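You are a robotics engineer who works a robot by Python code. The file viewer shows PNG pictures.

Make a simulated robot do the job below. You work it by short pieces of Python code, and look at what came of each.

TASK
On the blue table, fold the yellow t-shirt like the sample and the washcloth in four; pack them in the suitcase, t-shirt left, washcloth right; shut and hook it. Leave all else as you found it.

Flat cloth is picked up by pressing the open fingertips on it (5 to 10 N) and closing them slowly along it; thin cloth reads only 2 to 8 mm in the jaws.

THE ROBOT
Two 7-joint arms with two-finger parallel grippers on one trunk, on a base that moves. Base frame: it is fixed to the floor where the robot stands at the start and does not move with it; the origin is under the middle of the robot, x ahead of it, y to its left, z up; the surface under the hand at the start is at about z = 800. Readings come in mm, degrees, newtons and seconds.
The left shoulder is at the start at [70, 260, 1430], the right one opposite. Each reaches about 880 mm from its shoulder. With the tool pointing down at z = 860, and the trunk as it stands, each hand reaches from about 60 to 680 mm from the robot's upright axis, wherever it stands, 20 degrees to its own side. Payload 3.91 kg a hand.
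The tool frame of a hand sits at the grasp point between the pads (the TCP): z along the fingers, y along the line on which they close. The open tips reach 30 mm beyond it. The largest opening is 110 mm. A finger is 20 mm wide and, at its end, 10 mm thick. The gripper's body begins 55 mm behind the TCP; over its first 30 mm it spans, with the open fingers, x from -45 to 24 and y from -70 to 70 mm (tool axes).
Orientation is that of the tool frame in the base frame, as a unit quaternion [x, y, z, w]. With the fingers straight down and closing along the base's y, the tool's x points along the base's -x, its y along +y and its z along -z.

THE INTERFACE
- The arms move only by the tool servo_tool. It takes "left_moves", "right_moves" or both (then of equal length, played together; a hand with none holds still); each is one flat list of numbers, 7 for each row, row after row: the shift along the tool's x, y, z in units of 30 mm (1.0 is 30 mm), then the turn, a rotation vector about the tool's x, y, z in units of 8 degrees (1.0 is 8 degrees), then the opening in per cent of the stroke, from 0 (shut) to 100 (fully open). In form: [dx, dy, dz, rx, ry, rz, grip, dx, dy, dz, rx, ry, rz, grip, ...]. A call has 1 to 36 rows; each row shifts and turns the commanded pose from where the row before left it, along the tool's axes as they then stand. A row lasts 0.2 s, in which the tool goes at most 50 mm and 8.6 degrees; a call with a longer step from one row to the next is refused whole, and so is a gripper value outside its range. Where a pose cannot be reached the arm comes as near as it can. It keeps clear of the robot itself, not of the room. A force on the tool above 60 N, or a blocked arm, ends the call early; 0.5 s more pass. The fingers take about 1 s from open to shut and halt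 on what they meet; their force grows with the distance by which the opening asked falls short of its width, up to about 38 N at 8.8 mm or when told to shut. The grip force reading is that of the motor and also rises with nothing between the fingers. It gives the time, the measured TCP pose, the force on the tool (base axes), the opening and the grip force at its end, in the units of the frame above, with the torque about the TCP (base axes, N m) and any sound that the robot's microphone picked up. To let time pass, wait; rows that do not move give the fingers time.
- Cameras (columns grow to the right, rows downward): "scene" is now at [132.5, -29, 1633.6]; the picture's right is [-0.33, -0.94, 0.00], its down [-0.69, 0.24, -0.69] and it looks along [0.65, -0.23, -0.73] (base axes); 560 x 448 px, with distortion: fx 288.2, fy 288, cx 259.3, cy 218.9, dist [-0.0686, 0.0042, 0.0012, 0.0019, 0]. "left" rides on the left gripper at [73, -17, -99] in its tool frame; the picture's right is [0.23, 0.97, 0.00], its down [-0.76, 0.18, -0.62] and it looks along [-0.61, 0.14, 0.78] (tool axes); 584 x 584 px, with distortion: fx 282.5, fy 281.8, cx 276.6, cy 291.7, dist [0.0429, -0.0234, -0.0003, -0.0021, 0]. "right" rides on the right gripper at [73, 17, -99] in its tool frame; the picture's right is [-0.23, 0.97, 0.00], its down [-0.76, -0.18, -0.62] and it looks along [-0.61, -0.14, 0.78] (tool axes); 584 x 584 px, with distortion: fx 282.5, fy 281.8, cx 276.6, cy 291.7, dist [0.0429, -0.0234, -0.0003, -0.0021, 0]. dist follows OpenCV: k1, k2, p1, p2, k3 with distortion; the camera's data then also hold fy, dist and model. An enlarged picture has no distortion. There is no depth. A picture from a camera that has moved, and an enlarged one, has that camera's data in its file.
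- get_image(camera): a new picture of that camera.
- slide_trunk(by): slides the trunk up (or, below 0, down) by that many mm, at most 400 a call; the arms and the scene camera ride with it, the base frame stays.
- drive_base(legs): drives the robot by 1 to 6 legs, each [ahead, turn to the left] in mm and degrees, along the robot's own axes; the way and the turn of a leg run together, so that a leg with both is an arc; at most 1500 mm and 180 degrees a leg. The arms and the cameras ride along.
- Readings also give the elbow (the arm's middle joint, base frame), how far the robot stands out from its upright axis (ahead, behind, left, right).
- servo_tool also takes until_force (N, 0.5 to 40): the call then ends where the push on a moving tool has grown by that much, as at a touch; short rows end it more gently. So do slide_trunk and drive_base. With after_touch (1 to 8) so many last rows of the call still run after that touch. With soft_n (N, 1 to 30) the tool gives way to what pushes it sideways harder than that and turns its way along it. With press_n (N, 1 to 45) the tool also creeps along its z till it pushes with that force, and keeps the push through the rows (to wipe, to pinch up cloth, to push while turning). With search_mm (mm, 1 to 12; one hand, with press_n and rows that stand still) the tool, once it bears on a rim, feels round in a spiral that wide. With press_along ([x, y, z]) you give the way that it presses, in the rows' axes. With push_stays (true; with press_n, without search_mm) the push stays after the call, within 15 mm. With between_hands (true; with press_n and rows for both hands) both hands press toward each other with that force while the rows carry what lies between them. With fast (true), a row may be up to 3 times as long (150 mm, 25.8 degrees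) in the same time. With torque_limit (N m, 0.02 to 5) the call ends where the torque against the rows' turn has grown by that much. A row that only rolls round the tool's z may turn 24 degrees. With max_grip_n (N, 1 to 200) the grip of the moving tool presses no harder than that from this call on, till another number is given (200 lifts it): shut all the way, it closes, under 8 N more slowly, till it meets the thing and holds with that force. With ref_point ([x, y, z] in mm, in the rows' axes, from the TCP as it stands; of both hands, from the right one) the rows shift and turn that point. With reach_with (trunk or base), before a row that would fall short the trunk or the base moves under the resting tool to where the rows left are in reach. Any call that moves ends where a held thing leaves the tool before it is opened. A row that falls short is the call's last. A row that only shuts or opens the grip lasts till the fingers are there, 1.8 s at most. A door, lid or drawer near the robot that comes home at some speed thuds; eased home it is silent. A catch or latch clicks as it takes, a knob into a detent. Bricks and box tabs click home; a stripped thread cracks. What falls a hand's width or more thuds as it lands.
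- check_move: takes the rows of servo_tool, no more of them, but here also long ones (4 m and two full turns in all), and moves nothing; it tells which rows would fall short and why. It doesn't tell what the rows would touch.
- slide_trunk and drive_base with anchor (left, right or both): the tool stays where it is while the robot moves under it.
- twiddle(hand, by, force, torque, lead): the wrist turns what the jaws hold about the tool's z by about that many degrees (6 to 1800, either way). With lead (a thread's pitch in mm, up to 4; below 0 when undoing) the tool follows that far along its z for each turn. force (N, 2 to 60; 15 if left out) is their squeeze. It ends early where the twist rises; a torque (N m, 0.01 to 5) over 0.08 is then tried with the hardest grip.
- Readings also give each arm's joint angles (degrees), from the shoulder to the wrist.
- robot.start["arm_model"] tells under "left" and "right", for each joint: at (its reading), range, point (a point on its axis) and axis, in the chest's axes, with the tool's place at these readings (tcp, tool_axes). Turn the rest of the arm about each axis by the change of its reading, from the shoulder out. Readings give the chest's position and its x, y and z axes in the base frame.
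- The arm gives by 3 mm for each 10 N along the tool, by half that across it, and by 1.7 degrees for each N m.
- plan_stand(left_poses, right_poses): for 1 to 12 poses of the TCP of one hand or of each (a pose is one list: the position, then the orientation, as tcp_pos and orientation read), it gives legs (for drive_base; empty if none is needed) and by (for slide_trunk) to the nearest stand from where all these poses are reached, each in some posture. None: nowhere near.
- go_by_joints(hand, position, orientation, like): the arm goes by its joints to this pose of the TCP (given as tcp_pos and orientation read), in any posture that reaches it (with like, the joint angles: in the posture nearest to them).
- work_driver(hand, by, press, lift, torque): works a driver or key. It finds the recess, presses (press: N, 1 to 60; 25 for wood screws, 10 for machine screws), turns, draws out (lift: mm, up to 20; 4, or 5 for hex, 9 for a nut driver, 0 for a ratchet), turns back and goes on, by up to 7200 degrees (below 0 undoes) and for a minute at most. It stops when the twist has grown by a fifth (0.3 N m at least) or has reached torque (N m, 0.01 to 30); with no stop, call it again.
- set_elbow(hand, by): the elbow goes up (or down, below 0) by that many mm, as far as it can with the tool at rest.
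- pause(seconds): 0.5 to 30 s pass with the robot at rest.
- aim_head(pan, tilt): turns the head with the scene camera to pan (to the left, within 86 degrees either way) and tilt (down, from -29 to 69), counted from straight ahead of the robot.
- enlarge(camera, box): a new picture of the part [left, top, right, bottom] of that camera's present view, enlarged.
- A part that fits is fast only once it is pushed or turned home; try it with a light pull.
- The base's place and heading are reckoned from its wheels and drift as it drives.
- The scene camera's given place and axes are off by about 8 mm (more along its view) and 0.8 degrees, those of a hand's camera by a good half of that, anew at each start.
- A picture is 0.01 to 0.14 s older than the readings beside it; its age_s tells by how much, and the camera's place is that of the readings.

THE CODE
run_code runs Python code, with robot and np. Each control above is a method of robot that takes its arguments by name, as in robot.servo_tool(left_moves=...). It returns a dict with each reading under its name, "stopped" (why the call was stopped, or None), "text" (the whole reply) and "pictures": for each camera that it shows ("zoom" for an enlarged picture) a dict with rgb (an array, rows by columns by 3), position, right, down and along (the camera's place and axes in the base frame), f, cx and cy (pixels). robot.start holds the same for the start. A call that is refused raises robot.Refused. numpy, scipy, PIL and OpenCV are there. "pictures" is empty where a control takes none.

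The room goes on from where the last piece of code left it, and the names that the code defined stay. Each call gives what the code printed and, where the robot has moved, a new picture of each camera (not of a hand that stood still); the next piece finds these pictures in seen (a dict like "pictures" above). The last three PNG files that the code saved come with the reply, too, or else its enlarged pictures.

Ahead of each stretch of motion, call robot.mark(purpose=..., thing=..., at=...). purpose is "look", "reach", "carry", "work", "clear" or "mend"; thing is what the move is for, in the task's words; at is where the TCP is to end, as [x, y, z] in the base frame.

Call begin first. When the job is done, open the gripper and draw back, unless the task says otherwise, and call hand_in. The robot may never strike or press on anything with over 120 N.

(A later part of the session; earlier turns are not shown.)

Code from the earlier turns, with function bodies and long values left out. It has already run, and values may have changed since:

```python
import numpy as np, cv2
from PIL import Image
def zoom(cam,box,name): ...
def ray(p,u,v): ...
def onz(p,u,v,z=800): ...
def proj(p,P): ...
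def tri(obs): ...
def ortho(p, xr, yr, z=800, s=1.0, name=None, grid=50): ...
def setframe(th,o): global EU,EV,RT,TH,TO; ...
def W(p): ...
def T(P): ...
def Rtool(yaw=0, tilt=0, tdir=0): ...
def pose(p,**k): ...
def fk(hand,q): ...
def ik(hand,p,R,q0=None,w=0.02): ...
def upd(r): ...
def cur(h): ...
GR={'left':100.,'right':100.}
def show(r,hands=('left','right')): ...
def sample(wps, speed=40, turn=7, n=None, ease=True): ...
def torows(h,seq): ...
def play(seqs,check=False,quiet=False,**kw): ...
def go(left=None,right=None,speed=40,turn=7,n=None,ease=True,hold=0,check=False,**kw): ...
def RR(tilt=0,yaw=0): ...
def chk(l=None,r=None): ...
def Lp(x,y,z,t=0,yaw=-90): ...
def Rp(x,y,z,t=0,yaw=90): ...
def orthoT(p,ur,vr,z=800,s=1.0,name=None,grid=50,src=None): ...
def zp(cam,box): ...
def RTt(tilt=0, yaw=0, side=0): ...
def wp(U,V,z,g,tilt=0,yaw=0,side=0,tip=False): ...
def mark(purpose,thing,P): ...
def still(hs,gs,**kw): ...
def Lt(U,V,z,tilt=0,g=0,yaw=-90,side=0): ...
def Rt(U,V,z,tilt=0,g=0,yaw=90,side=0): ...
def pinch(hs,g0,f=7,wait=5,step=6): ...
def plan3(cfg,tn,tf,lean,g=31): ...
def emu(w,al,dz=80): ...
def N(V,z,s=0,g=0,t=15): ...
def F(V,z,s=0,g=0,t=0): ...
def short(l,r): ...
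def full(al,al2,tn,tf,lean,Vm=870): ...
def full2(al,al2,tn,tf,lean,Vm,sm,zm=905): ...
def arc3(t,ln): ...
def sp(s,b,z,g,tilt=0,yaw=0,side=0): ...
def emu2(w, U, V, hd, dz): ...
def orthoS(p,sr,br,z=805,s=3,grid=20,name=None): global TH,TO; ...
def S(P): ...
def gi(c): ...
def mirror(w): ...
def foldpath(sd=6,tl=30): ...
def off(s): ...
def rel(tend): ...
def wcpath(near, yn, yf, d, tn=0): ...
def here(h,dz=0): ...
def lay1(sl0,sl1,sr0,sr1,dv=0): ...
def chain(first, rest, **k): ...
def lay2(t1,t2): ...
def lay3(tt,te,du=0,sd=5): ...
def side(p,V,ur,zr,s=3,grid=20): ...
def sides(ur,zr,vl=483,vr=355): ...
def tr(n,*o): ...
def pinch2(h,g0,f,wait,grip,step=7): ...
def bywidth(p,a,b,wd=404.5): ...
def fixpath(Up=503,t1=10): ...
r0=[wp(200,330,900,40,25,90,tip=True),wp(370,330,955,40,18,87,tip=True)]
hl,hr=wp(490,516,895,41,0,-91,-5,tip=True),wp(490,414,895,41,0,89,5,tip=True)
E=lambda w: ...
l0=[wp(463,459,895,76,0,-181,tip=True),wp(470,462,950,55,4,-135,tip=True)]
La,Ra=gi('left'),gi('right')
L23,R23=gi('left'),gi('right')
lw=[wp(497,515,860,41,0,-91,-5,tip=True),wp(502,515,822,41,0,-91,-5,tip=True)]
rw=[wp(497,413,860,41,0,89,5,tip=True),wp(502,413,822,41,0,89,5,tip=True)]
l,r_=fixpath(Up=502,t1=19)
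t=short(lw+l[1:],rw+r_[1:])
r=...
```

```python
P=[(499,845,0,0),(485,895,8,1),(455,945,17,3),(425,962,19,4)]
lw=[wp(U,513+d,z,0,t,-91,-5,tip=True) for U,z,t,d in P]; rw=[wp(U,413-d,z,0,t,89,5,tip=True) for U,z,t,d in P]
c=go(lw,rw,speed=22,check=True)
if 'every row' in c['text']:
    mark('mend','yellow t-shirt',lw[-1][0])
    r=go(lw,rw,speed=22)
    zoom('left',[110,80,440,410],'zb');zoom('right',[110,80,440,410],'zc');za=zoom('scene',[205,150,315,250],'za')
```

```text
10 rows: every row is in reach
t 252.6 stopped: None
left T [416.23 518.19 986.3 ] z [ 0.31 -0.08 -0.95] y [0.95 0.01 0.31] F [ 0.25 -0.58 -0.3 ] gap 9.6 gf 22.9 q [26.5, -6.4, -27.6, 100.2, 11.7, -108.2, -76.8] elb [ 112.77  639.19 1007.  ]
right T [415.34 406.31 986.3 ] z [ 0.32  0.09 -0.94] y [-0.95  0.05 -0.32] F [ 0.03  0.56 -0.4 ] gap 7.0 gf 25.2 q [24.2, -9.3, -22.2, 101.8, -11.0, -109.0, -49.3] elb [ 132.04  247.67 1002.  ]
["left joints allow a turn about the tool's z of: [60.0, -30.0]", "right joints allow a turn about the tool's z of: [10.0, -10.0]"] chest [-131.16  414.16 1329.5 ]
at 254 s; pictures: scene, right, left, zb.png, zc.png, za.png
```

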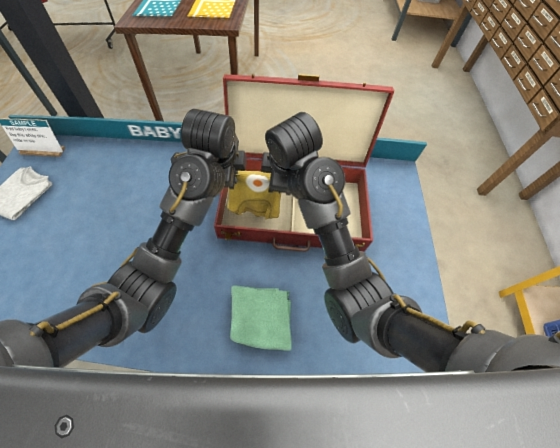

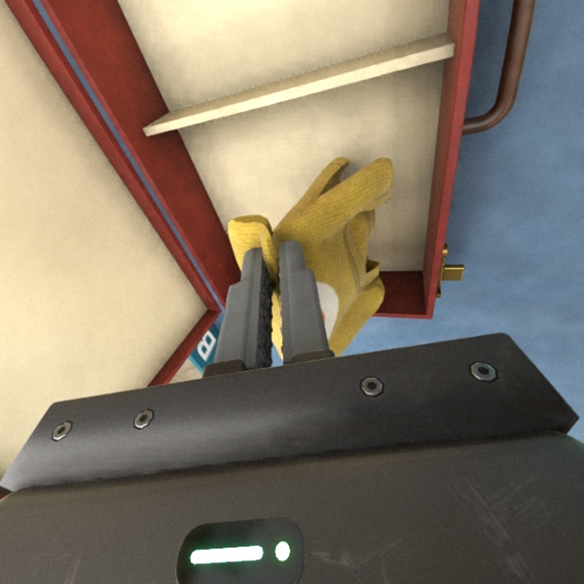

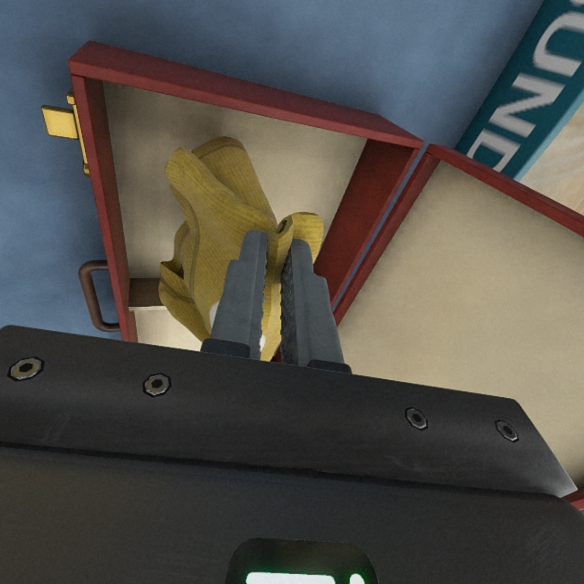

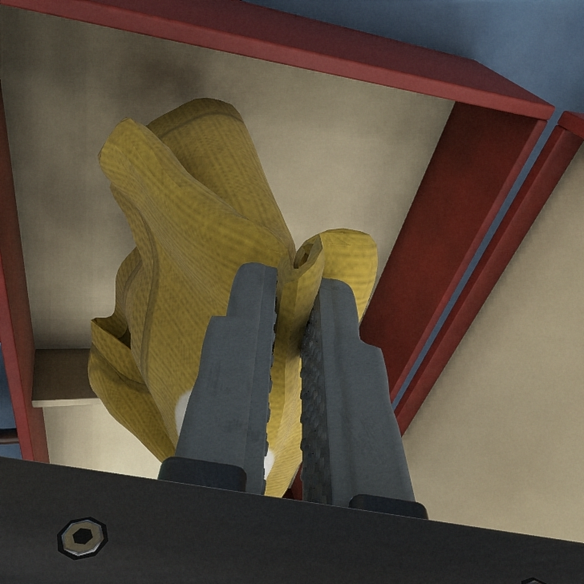

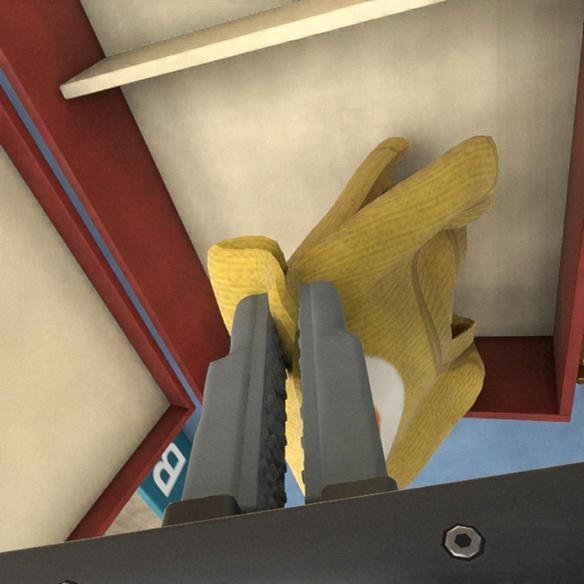

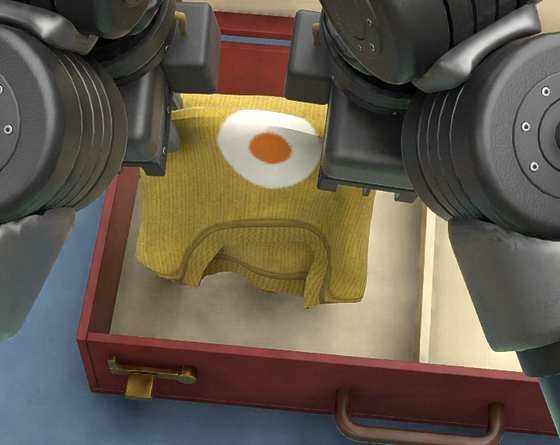

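```python
L24,R24=gi('left'),gi('right')
for z in (820,835,850):
    print(z,'R hem',T(onz(R24,343,158,z)),'L hem',T(onz(L24,222,137,z)),T(onz(L24,243,146,z)),T(onz(L24,195,152,z)))
tr('shoulder R',(za,362,300),(R24,388,160)); tr('shoulder L',(za,138,262),(L24,180,150));
zoom('left',[160,120,280,240],'zb');zoom('right',[290,140,400,250],'zc');
```

```text
820 R hem [411.54 420.18 820.  ] L hem [420.29 523.43 820.  ] [438.24 519.31 820.  ] [400.02 508.99 820.  ]
835 R hem [408.81 414.41 835.  ] L hem [417.22 527.96 835.  ] [434.08 524.09 835.  ] [398.17 514.38 835.  ]
850 R hem [406.07 408.63 850.  ] L hem [414.14 532.48 850.  ] [429.92 528.86 850.  ] [396.32 519.78 850.  ]
shoulder R [374.08 407.52 865.45] [1.6 1.6]
shoulder L [380.44 535.54 884.3 ] [4.5 4.5]
at 255 s; pictures: zb.png, zc.png
```

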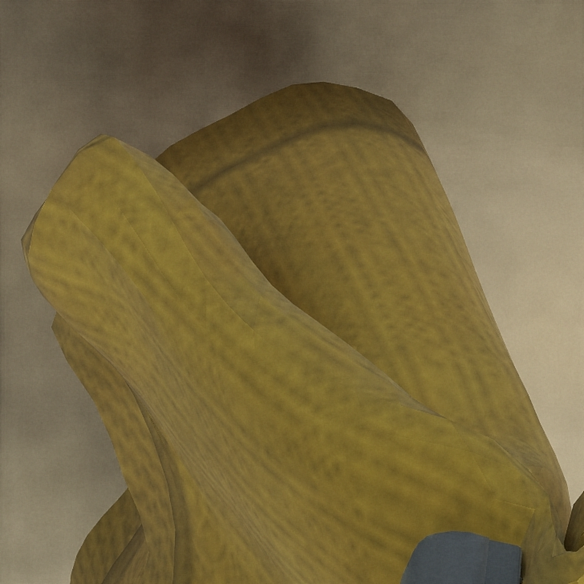

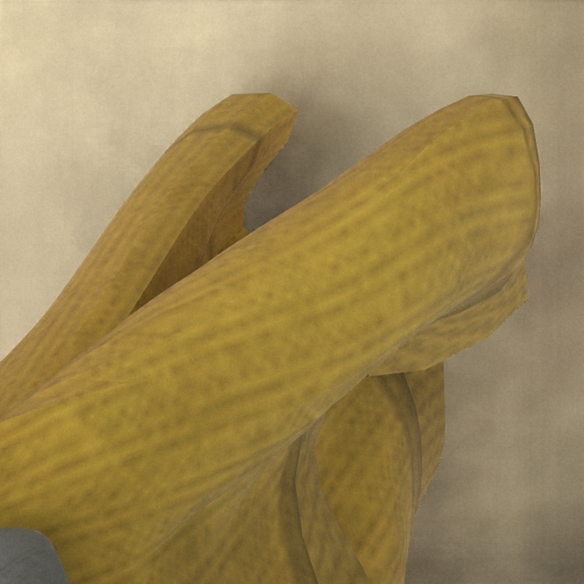

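```python
def lay4(k):
    P=[(414,946,17,5),(417,925,14,5),(432,902,9+k,-5),(452,876,4+k,-14),(474,848,k,-16)]
    return [wp(U,516+d,z,0,t,-91,-5,tip=True) for U,z,t,d in P],[wp(U,409+d,z,0,t,89,5,tip=True) for U,z,t,d in P]
for k in (0,2,5):
    lw,rw=lay4(k); c=go(lw,rw,speed=14,check=True)
    if 'every row' in c['text']: break
if 'every row' in c['text']:
    mark('mend','yellow t-shirt',lw[-1][0])
    r=go(lw,rw,speed=14)
    zoom('left',[50,80,380,410],'zb');zoom('right',[200,100,530,430],'zc');za=zoom('scene',[215,170,305,242],'za')
```

```text
12 rows: left hand would fall short: row 9, 10, 11, 12 (row 9: the arm would meet the robot's body; short by 6.0 mm and 1.0 degrees; another posture of the arm reaches the last pose; with reach_with the robot looks for a place from which the rows are in reach)
12 rows: left hand would fall short: row 9, 10, 11, 12 (row 9: the arm would meet the robot's body; short by 11.0 mm and 1.0 degrees; another posture of the arm reaches the last pose; with reach_with the robot looks for a place from which the rows are in reach)
12 rows: left hand would fall short: row 9, 10, 11, 12 (row 9: the arm would meet the robot's body; short by 7.0 mm and 1.0 degrees; another posture of the arm reaches the last pose; with reach_with the robot looks for a place from which the rows are in reach)
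at 255 s; pictures: scene
```

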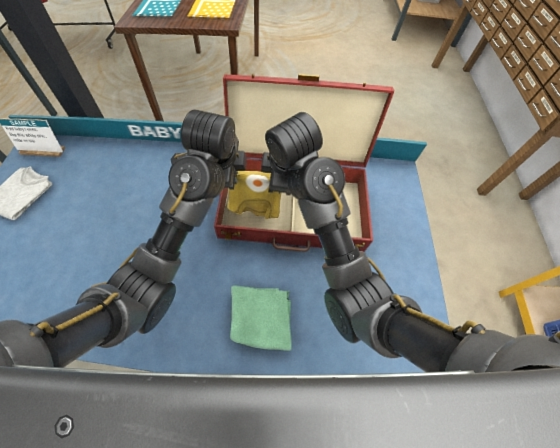

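```python
def lay4(k,sl):
    P=[(414,946,17,5),(417,925,14,5),(432,902,9+k,-5),(452,876,4+k,-14),(474,848,k,-16)]
    return [wp(U,516+d,z,0,t,-91,-5-sl*(5-d)/21,tip=True) for U,z,t,d in P],[wp(U,409+d,z,0,t,89,5,tip=True) for U,z,t,d in P]
for k,sl in ((0,5),(2,5),(0,8),(3,9)):
    lw,rw=lay4(k,sl); c=go(lw,rw,speed=14,check=True)
    if 'every row' in c['text']: break
if 'every row' in c['text']:
    mark('mend','yellow t-shirt',lw[-1][0])
    r=go(lw,rw,speed=14)
    zoom('left',[50,80,380,410],'zb');zoom('right',[200,100,530,430],'zc');za=zoom('scene',[215,170,305,242],'za')
```

```text
12 rows: left hand would fall short: row 9, 10, 11, 12 (row 9: the arm would meet the robot's body; short by 13.0 mm and 2.0 degrees; another posture of the arm reaches the last pose; with reach_with the robot looks for a place from which the rows are in reach)
12 rows: left hand would fall short: row 9, 10, 11, 12 (row 9: the arm would meet the robot's body; short by 13.0 mm and 2.0 degrees; another posture of the arm reaches the last pose; with reach_with the robot looks for a place from which the rows are in reach)
12 rows: left hand would fall short: row 8, 9, 10, 11, 12 (row 8: the arm would meet the robot's body; short by 5.0 mm and 1.0 degrees; another posture of the arm reaches the last pose; with reach_with the robot looks for a place from which the rows are in reach)
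12 rows: left hand would fall short: row 8, 9, 10, 11, 12 (row 8: the arm would meet the robot's body; short by 7.0 mm and 1.0 degrees; another posture of the arm reaches the last pose; with reach_with the robot looks for a place from which the rows are in reach)
at 255 s; pictures: scene
```

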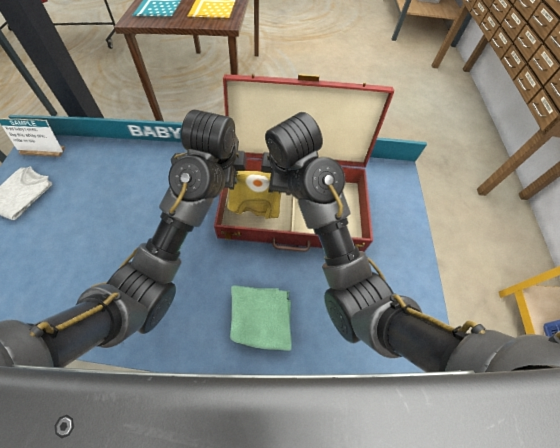

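```python
def lay4(k,sl,dr):
    P=[(414,946,17,0),(417,925,14,0),(432,902,9+k,.5),(452,876,4+k,.9),(474,848,k,1)]
    return [wp(U,521-dr*a,z,0,t,-91,-5+sl*a,tip=True) for U,z,t,a in P],[wp(U,414-dr*a,z,0,t,89,5+sl*a*.7,tip=True) for U,z,t,a in P]
for a in ((0,3,20),(0,5,20),(0,3,14),(0,0,10),(0,3,8),(0,0,4)):
    lw,rw=lay4(*a); print(a); c=go(lw,rw,speed=14,check=True)
    if 'every row' in c['text']: break
if 'every row' in c['text']:
    mark('mend','yellow t-shirt',lw[-1][0])
    r=go(lw,rw,speed=14)
    zoom('left',[50,80,380,410],'zb');zoom('right',[200,100,530,430],'zc');za=zoom('scene',[215,170,305,242],'za')
```

```text
(0, 3, 20)
12 rows: every row is in reach
t 258.1 stopped: None
left T [474.7  502.36 878.  ] z [ 0.   -0.04 -1.  ] y [ 1.   -0.02  0.01] F [-0.1  -0.49  0.2 ] gap 9.4 gf 22.5 q [38.6, -15.3, -16.7, 55.3, 8.9, -95.6, -82.2] elb [ 174.36  592.21 1064.  ]
right T [474.93 390.27 877.3 ] z [-0.    0.12 -0.99] y [-1.    0.01  0.  ] F [-0.26  0.44 -0.1 ] gap 6.9 gf 25.5 q [33.5, -13.3, -8.0, 65.4, 0.9, -98.4, -71.4] elb [ 179.51  270.97 1040.  ]
["left joints allow a turn about the tool's z of: [180.0, 0.0]", "right joints allow a turn about the tool's z of: [100.0, -260.0]"] chest [-131.01  414.3  1329.1 ]
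at 258 s; pictures: scene, right, left, zb.png, zc.png, za.png
```

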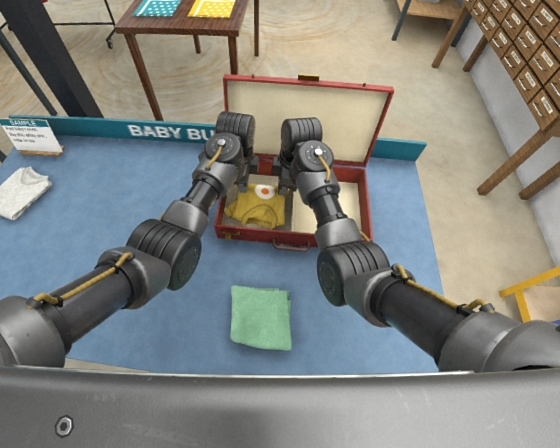

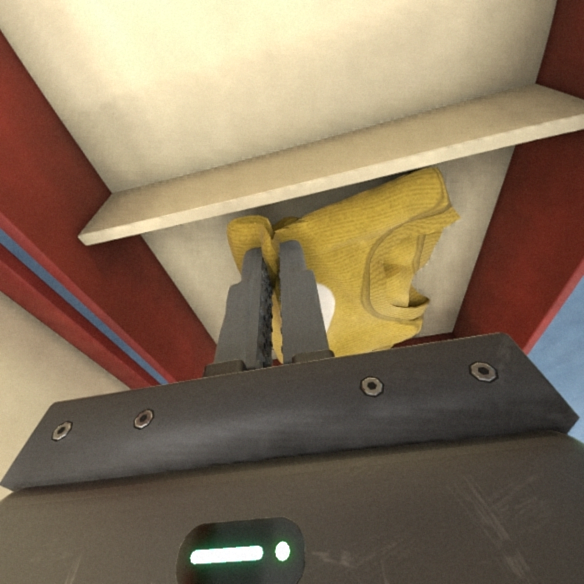

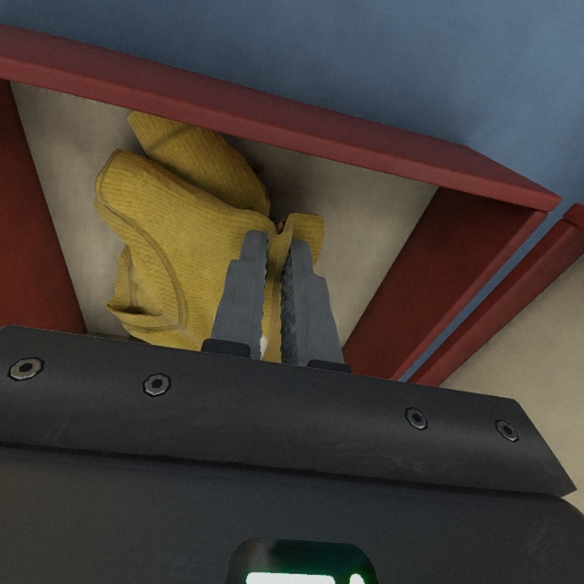

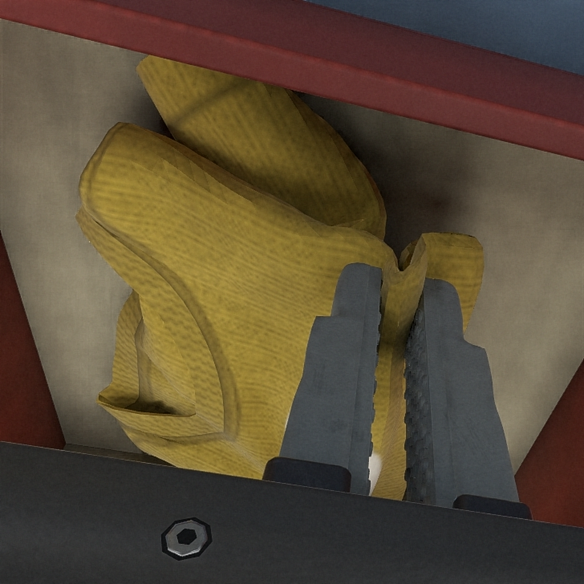

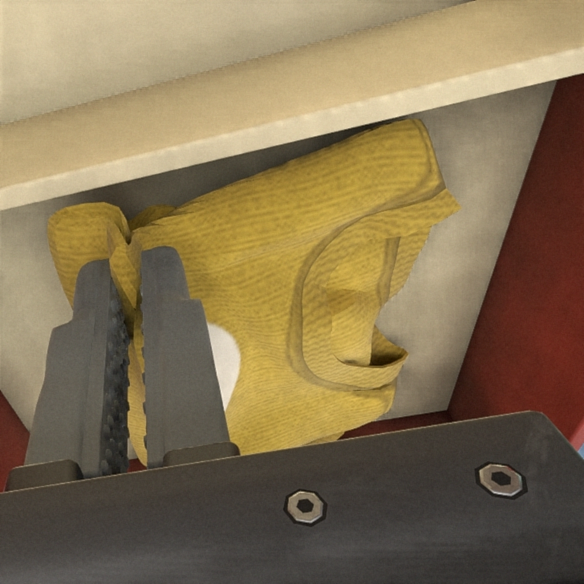

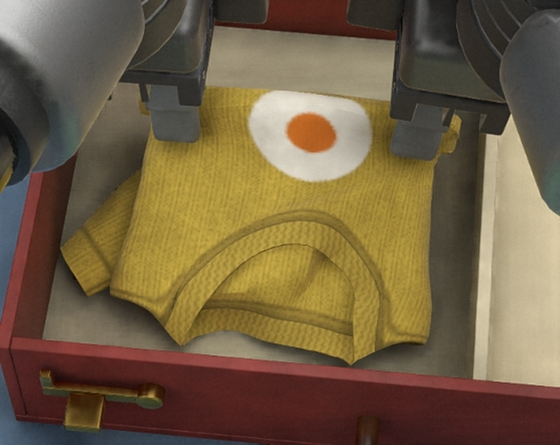

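```python
P=[(488,843,510),(498,832,518),(496,820,520)]
for sl in (2,3,4,5):
    lw=[wp(U,V,z,0,0,-91,-sl,tip=True) for U,z,V in P]; rw=[wp(U,V-107,z,0,0,89,6,tip=True) for U,z,V in P]
    c=go(lw,rw,speed=9,check=True)
    if 'every row' in c['text']: break
if 'every row' in c['text']:
    r=go(lw,rw,speed=9)
    zoom('left',[50,80,380,410],'zb');zoom('right',[200,100,530,430],'zc');za=zoom('scene',[215,170,305,242],'za')
```

```text
7 rows: every row is in reach
t 260.1 stopped: None
left T [496.11 521.17 850.7 ] z [-0.   -0.03 -1.  ] y [ 1.   -0.02 -0.  ] F [ 0.27 -1.36  1.6 ] gap 9.3 gf 24.3 q [43.7, -15.2, -12.2, 41.4, 6.5, -86.8, -83.0] elb [ 198.04  597.14 1087.  ]
right T [495.99 409.17 851.4 ] z [ 0.    0.11 -0.99] y [-1.    0.02 -0.  ] F [0.46 0.54 2.4 ] gap 6.9 gf 25.8 q [39.0, -14.3, -8.5, 50.5, 1.3, -88.9, -69.7] elb [ 204.86  280.05 1064.  ]
["left joints allow a turn about the tool's z of: [140.0, -30.0]", "right joints allow a turn about the tool's z of: [20.0, -170.0]"] chest [-131.51  414.26 1329.1 ]
at 260 s; pictures: scene, right, left, zb.png, zc.png, za.png
```

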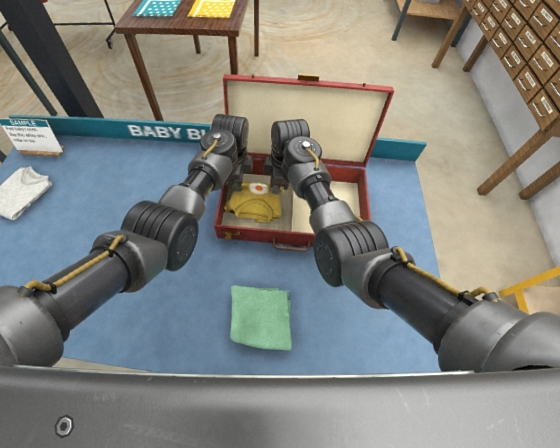

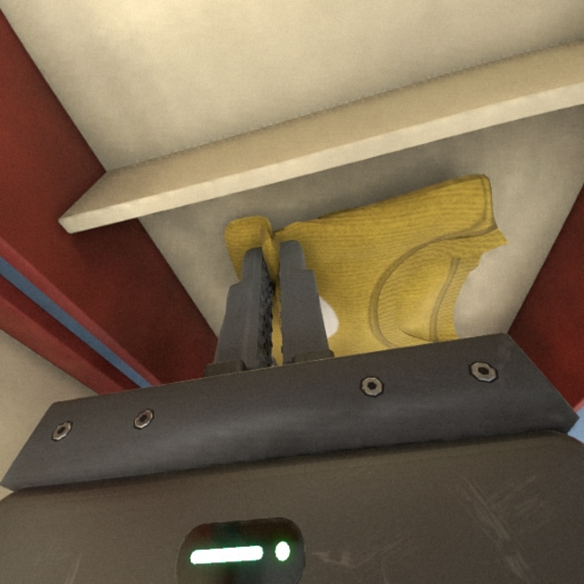

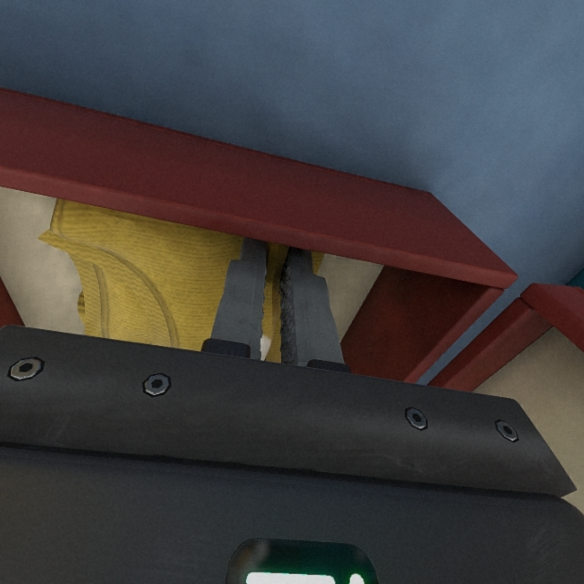

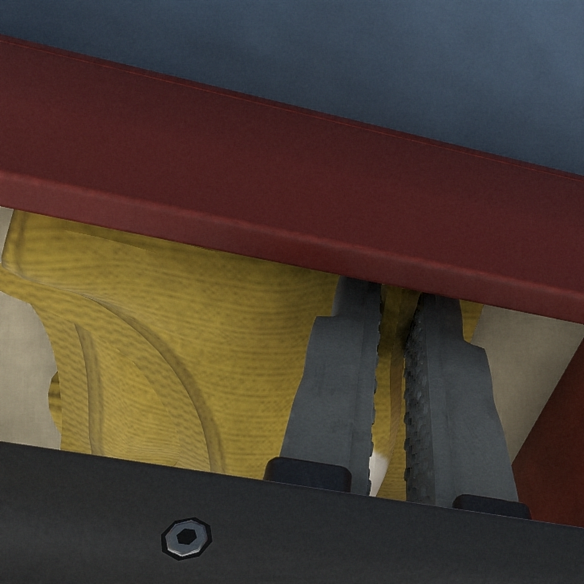

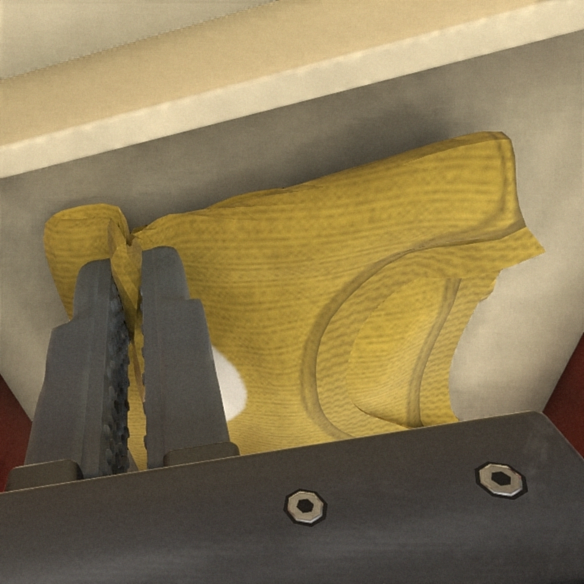

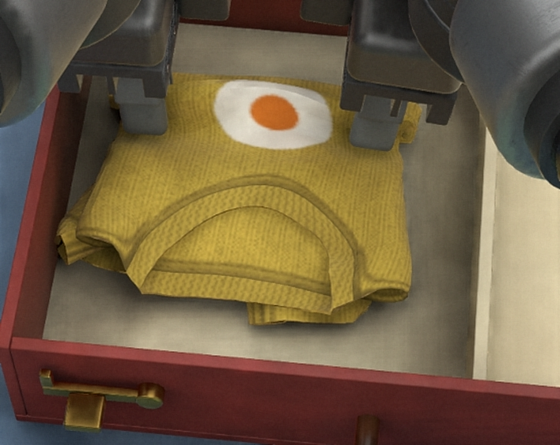

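```python
rows=[[0,0,0,0,0,0,0]]*4+[[0.004*(-1)**i,0,0,0,0,0,g] for i,g in enumerate(np.linspace(14,45,6))]+[[0,0,0,0,0,0,45]]
fl=[float(x) for row in rows for x in row]
r=upd(robot.servo_tool(left_moves=fl,right_moves=fl,press_n=4)); GR.update(left=45,right=45); show(r)
mark('clear','yellow t-shirt',W([480,520,930]))
lw=[wp(496,520,850,45,0,-91,-2,tip=True),wp(485,528,900,45,4,-91,-2,tip=True)]; rw=[wp(496,413,850,45,0,89,6,tip=True),wp(485,400,900,45,4,89,6,tip=True)]
c=go(lw,rw,speed=25,check=True)
if 'every row' in c['text']:
    r=go(lw,rw,speed=25)
    zoom('left',[70,80,400,410],'zb');zoom('right',[180,100,510,430],'zc');za=zoom('scene',[215,165,305,237],'za')
```

```text
t 272.9 stopped: None
left T [495.96 521.04 845.7 ] z [-0.   -0.03 -1.  ] y [ 1.   -0.01 -0.  ] F [ 0.55 -0.32  2.6 ] gap 48.9 gf 0.1 q [43.8, -15.2, -12.2, 40.3, 6.2, -85.6, -82.6] elb [ 198.04  597.14 1088.  ]
right T [496.04 410.02 845.3 ] z [ 0.    0.1  -0.99] y [-1.    0.02 -0.  ] F [1.08 0.29 3.8 ] gap 49.2 gf 0.0 q [39.3, -14.4, -8.5, 48.7, 1.2, -87.6, -69.4] elb [ 206.27  279.96 1066.  ]
["left joints allow a turn about the tool's z of: [140.0, -20.0]", "right joints allow a turn about the tool's z of: [20.0, -170.0]"] chest [-131.64  414.41 1329.1 ]
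6 rows: every row is in reach
t 274.7 stopped: None
left T [482.46 529.65 928.6 ] z [ 0.07 -0.03 -1.  ] y [ 1.   -0.02  0.07] F [ 0.06 -0.22 -0.1 ] gap 49.1 gf 0.0 q [38.0, -12.4, -16.5, 67.2, 6.3, -102.5, -81.6] elb [ 173.41  611.39 1058.  ]
right T [482.21 396.98 927.8 ] z [ 0.06  0.1  -0.99] y [-1.    0.02 -0.06] F [-0.15 -0.13 -0.5 ] gap 49.4 gf 0.0 q [34.8, -13.1, -11.1, 72.4, 0.2, -103.5, -68.2] elb [ 186.66  271.95 1045.  ]
["left joints allow a turn about the tool's z of: [170.0, -70.0]", "right joints allow a turn about the tool's z of: [40.0, -60.0]"] chest [-131.14  414.45 1329.1 ]
at 275 s; pictures: scene, right, left, zb.png, zc.png, za.png
```

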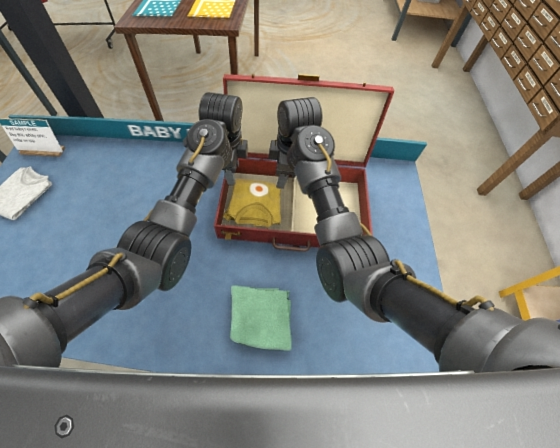

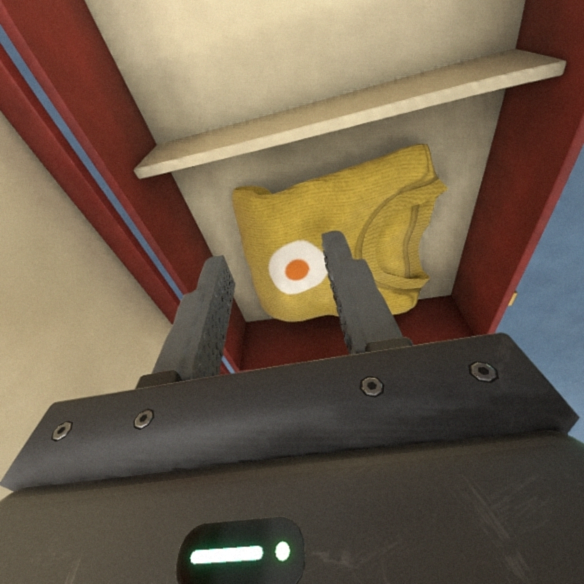

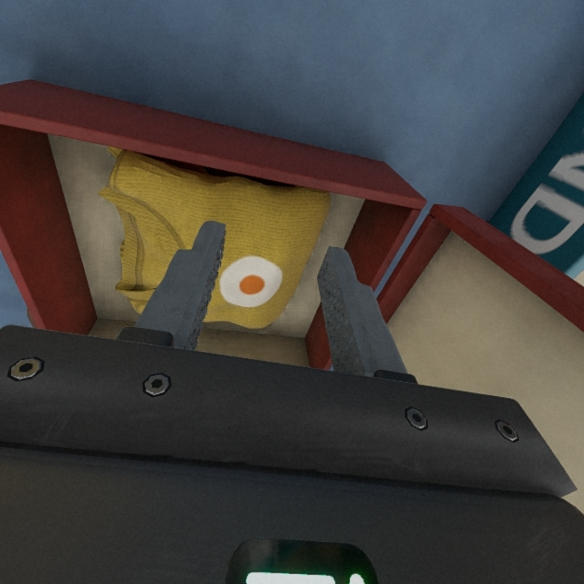

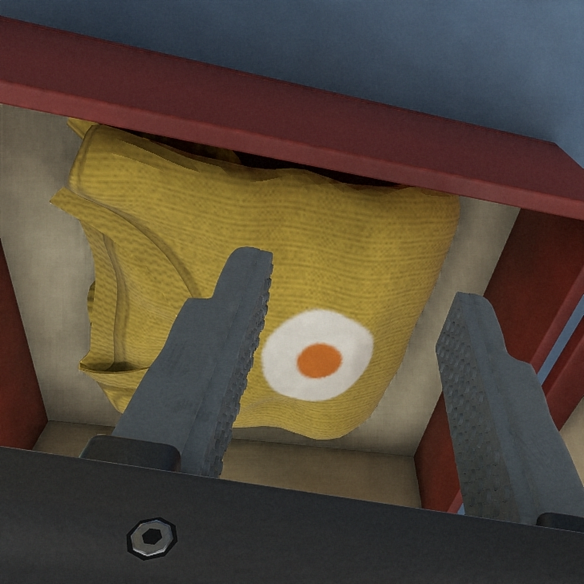

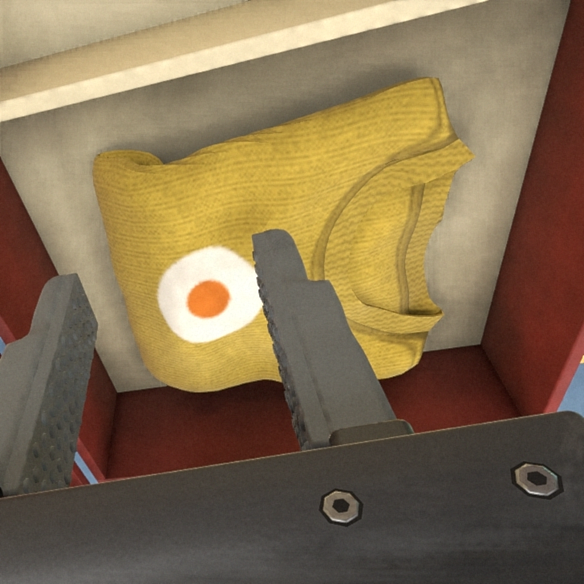

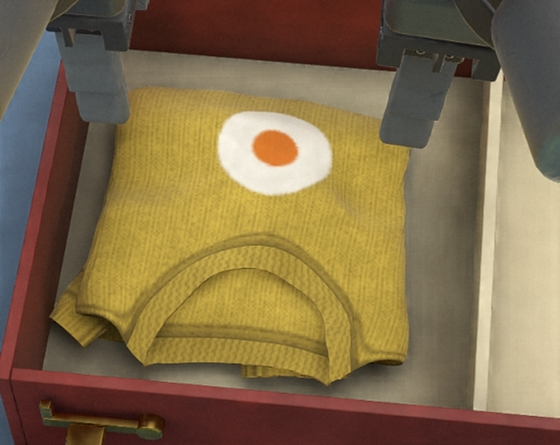

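```python
L25,R25=gi('left'),gi('right')
tr('print',(L25,252,284.5),(R25,297,269))
tr('neckL',(L25,99,194),(R25,429,278)); tr('neckR',(L25,115,287),(R25,446,189))
Image.fromarray(np.hstack([orthoT(p,(340,580),(360,570),z=826,s=2.6,grid=20) for p in (L25,za,R25)])).save('o4.png')
```

```text
print [483.12 458.5  844.64] [1.2 1.2]
neckL [374.01 507.86 828.43] [2.3 2.3]
neckR [372.5  425.21 828.23] [3. 3.]
at 275 s; pictures: o4.png
```

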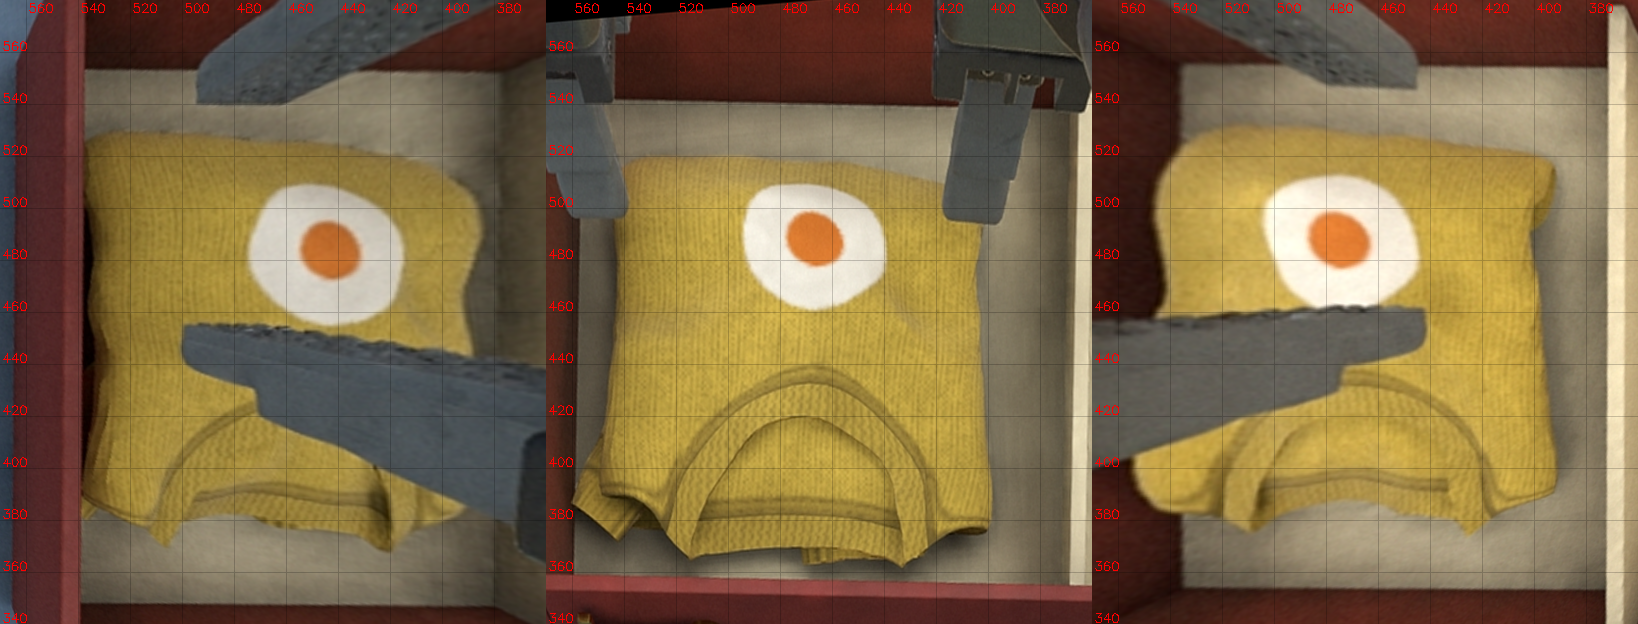

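```python
lw=[wp(420,580,935,45,15,-91,0,tip=True),wp(300,660,930,45,20,-90,0,tip=True)]
for V,sd in ((460,0),(460,4),(455,3),(448,3),(440,3),(432,4)):
    rw=[wp(480,(400+V)/2,895,38,2,89,(sd+6)/2,tip=True),wp(478,V,870,36,0,89,sd,tip=True)]
    t=short(lw+[lw[-1]],rw+[wp(478,V,806,36,0,89,sd,tip=True)]); print(V,sd,t)
    if 'every row' in t: break
```

```text
460 0 right hand would fall short: row 2, 3 (row 2: the arm would meet the robot's body; short by 29.0 mm and 2.0 degrees; the last pose is in reach with the trunk moved by -300.0 mm)
460 4 right hand would fall short: row 2, 3 (row 2: the arm would meet the robot's body; short by 39.0 mm and 2.0 degrees; the last pose is in reach with the trunk moved by -100.0 mm)
455 3 right hand would fall short: row 2, 3 (row 2: the arm would meet the robot's body; short by 35.0 mm and 3.0 degrees; the last pose is in reach with the trunk moved by -50.0 mm)
448 3 right hand would fall short: row 2, 3 (row 2: the arm would meet the robot's body; short by 26.0 mm and 2.0 degrees; another posture of the arm reaches the last pose)
440 3 right hand would fall short: row 2, 3 (row 2: the arm would meet the robot's body; short by 15.0 mm and 1.0 degrees; another posture of the arm reaches the last pose)
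432 4 right hand would fall short: row 2, 3 (row 2: the arm would meet the robot's body; short by 10.0 mm and 1.0 degrees; another posture of the arm reaches the last pose)
at 275 s; pictures: scene
```

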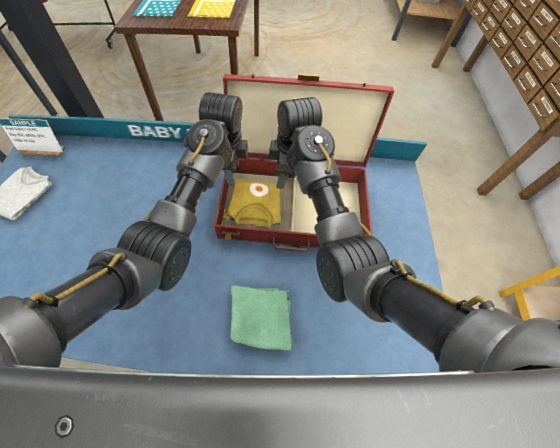

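```python
rw=[wp(420,370,925,55,14,89,3,tip=True),wp(290,400,915,64,20,90,0,tip=True)]
c=go(None,rw,check=True)
if 'every row' in c['text']:
    mark('clear','yellow t-shirt',rw[-1][0])
    r=go(None,rw,speed=35)
    mark('work','yellow t-shirt',W([478,462,850]))
    r=upd(robot.drive_base(legs=[[0,-6.0]])); show(r)
    lw=[wp(478,463,860,36,0,-91,-1,tip=True),wp(478,463,826,36,0,-91,-1,tip=True)]
    print(short(lw+[wp(478,463,808,36,0,-91,-1,tip=True)],None))
```

```text
7 rows: right hand would fall short: row 6, 7 (row 6: the arm would meet the robot's body; short by 27.0 mm and 1.0 degrees; the last pose is in reach with the trunk moved by -50.0 mm; with reach_with the robot looks for a place from which the rows are in reach)
at 275 s; pictures: scene
```

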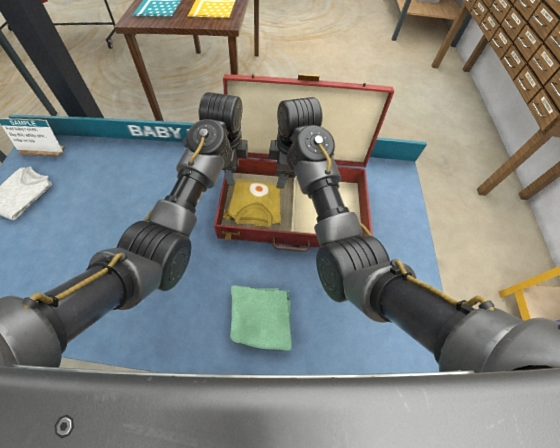

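```python
for rw in ([wp(410,360,922,55,14,89,3,tip=True),wp(310,345,915,64,18,90,0,tip=True)],[wp(410,345,922,55,14,89,3,tip=True),wp(330,310,915,64,18,90,0,tip=True)]):
    c=go(None,rw,speed=35,check=True)
    if 'every row' in c['text']: break
if 'every row' in c['text']:
    mark('clear','yellow t-shirt',rw[-1][0])
    r=go(None,rw,speed=35)
    mark('work','yellow t-shirt',W([478,462,850]))
    r=upd(robot.drive_base(legs=[[0,-6.0]])); show(r)
    lw=[wp(478,463,860,36,0,-91,-1,tip=True),wp(478,463,826,36,0,-91,-1,tip=True)]
    print(short(lw+[wp(478,463,808,36,0,-91,-1,tip=True)],None))
    L26=gi('left'); orthoT(L26,(340,580),(360,570),z=830,s=2.6,grid=20,name='o4')
```

```text
8 rows: every row is in reach
t 276.7 stopped: None
right T [300.32 345.41 942.8 ] z [ 0.31 -0.01 -0.95] y [-0.95  0.   -0.31] F [-0.02 -0.28 -0.3 ] gap 69.4 gf 0.0 q [10.9, 5.2, -35.4, 121.6, -3.8, -113.7, -46.0] elb [ 57.49 152.34 963.  ]
["right joints allow a turn about the tool's z of: [0.0, -130.0]"] chest [-131.22  414.38 1329.5 ]
t 278.1 stopped: None
left T [491.58 464.42 928.5 ] z [ 0.07 -0.04 -1.  ] y [ 0.99 -0.12  0.07] F [-0.03 -0.42  0.3 ] gap 49.1 gf 0.1 q [38.1, -12.5, -16.2, 66.9, 6.3, -102.3, -81.7] elb [ 192.6   577.63 1059.  ]
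right T [291.77 300.59 942.3 ] z [ 0.31 -0.04 -0.95] y [-0.94  0.1  -0.31] F [-0.04 -0.71 -0.3 ] gap 69.4 gf 0.0 q [11.0, 5.0, -35.2, 121.3, -3.7, -113.7, -46.2] elb [ 29.55 135.63 963.  ]
[] chest [-131.3   413.11 1329.5 ]
every row is in reach
at 278 s; pictures: scene, right, left, o4.png
```

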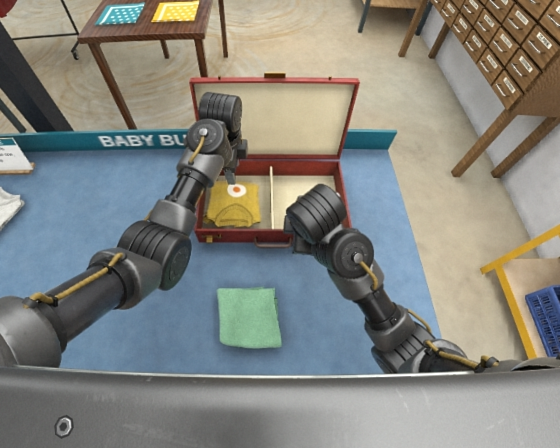

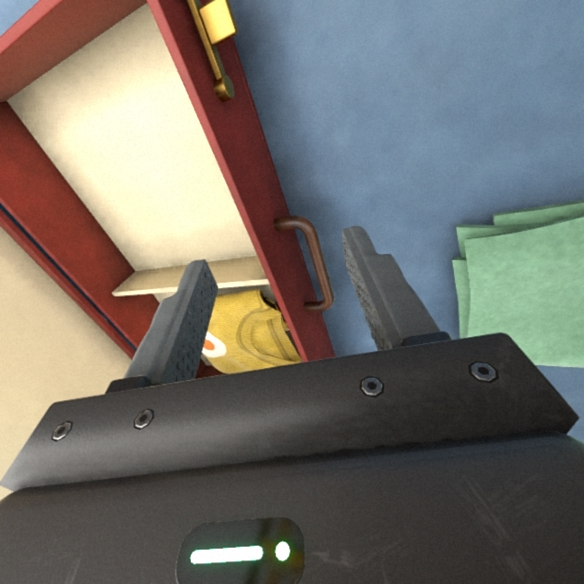

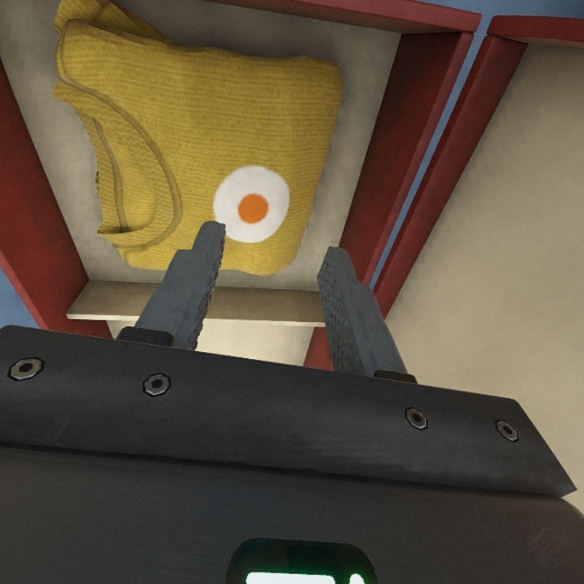

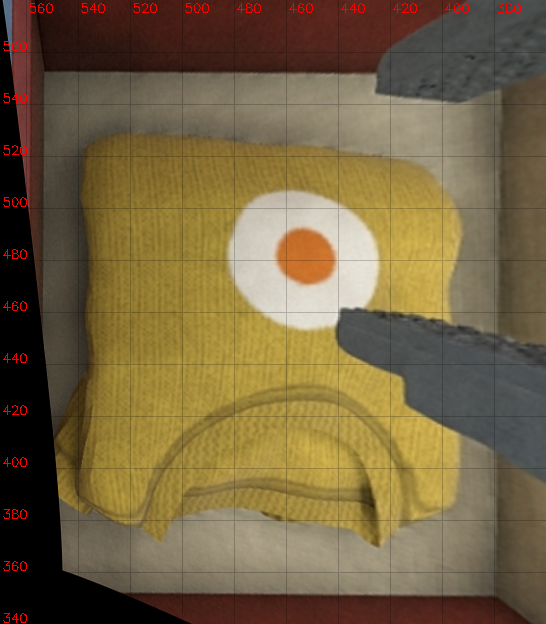

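```python
r=go([wp(481,463,862,36,0,-91,-1,tip=True),wp(480,463,826,36,0,-91,-1,tip=True)],speed=18,quiet=True)
rows=[[0,0,0,0,0,0,36]]*5+[[0,0.03,0,0,0,0,g] for g in (40.5,45,49.5,54)]+[[0,0,0,0,0,0,54]]
r=upd(robot.servo_tool(left_moves=[float(x) for row in rows for x in row],press_n=7)); GR['left']=54; show(r,['left'])
mark('clear','yellow t-shirt',W([470,490,930]))
r=go([wp(483,463,855,54,0,-91,-1,tip=True),wp(470,490,900,54,5,-91,-1,tip=True)],speed=25)
L26=gi('left'); za=zp('scene',[195,160,285,232])
tmp=orthoT(L26,(340,580),(360,570),z=826,s=2.6,grid=20); Image.fromarray(np.hstack([tmp,orthoT(za,(340,580),(360,570),z=826,s=2.6,grid=20)])).save('o4.png')
```

```text
t 282.2 stopped: None
left T [483.32 463.79 848.3 ] z [-0.   -0.02 -1.  ] y [ 1.   -0.02 -0.  ] F [-0.56  0.18  3.6 ] gap 59.8 gf 0.5 q [38.4, -13.6, -15.3, 51.2, 7.1, -91.3, -76.8] elb [ 192.26  571.99 1061.  ]
["left joints allow a turn about the tool's z of: [170.0, -30.0]"] chest [-131.65  414.26 1329.6 ]
t 284.0 stopped: None
left T [467.41 490.97 928.  ] z [ 0.09 -0.02 -1.  ] y [ 1.   -0.01  0.09] F [0.3  0.27 0.2 ] gap 59.8 gf 0.1 q [33.0, -9.0, -18.5, 77.4, 6.9, -106.2, -75.7] elb [ 169.15  599.61 1033.  ]
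["left joints allow a turn about the tool's z of: [120.0, -40.0]"] chest [-131.15  414.31 1329.5 ]
at 284 s; pictures: scene, left, o4.png
```

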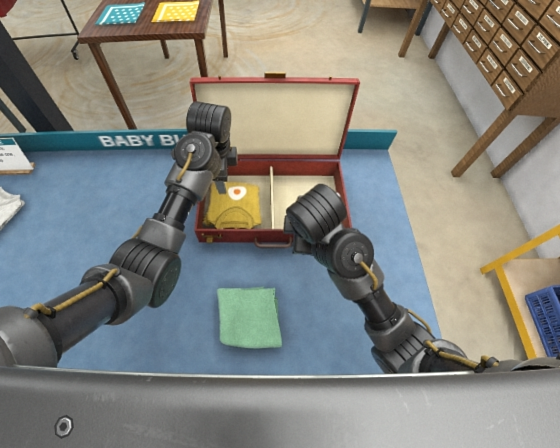

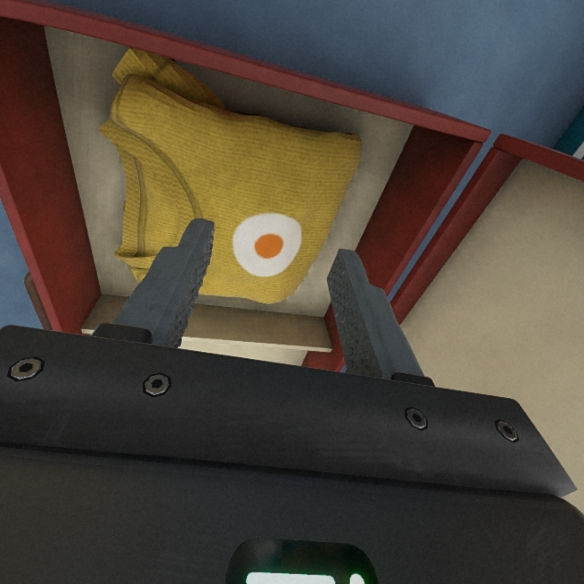

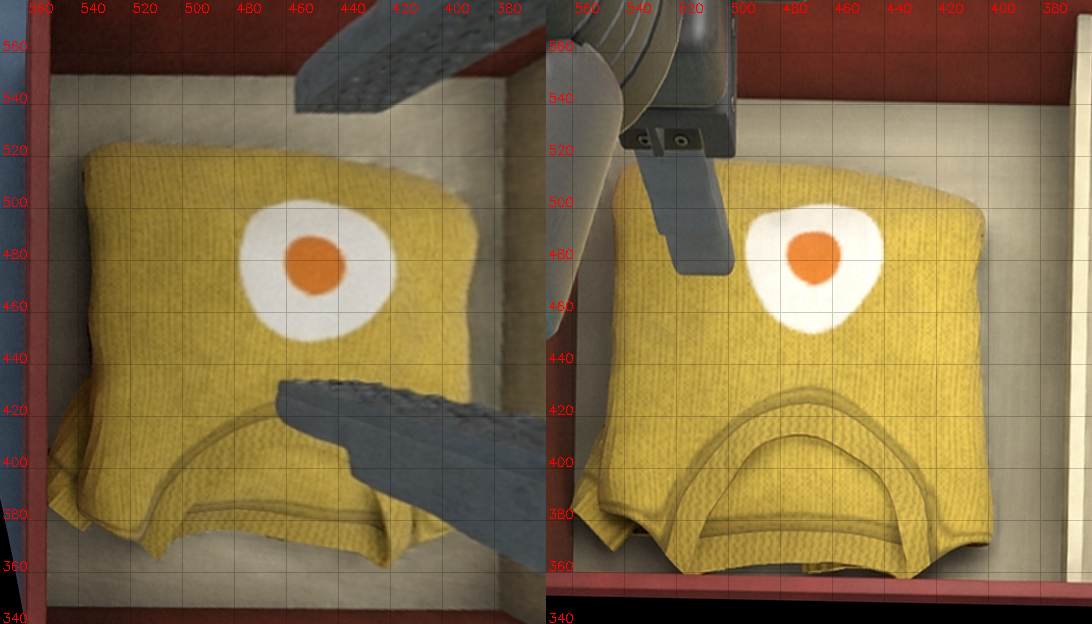

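```python
mark('reach','washcloth',W([127,425,850]))
r=upd(robot.slide_trunk(by=100)); show(r)
lw=[wp(380,580,985,40,15,-90,0,tip=True),wp(260,680,950,30,20,-90,0,tip=True)]
rw=[wp(210,360,950,64,10,90,0,tip=True),wp(127,425,875,64,0,90,0,tip=True)]
c=go(lw,rw,check=True)
if 'every row' in c['text']:
    r=go(lw,rw,speed=35)
    R27=gi('right'); orthoT(R27,(40,230),(330,520),z=822,s=3,grid=20,name='o4')
```

```text
t 285.8 stopped: None
left T [ 467.81  490.52 1027.6 ] z [ 0.09 -0.02 -1.  ] y [ 1.   -0.01  0.09] F [0.15 0.13 0.2 ] gap 59.8 gf 0.2 q [33.2, -8.9, -19.4, 77.1, 9.2, -106.1, -77.3] elb [ 170.56  599.52 1134.  ]
right T [ 292.18  301.49 1041.8 ] z [ 0.31 -0.04 -0.95] y [-0.94  0.1  -0.31] F [-0.03 -0.42 -0.4 ] gap 69.4 gf 0.1 q [10.9, 5.0, -35.1, 121.3, -3.9, -113.6, -46.2] elb [  29.55  135.63 1063.  ]
[] chest [-130.87  414.29 1429.5 ]
9 rows: right hand would fall short: row 2, 3 (row 2: the arm would meet the robot's body; short by 5.0 mm and 0.0 degrees; another posture of the arm reaches the last pose; with reach_with the robot looks for a place from which the rows are in reach)
at 286 s; pictures: scene, right, left
```

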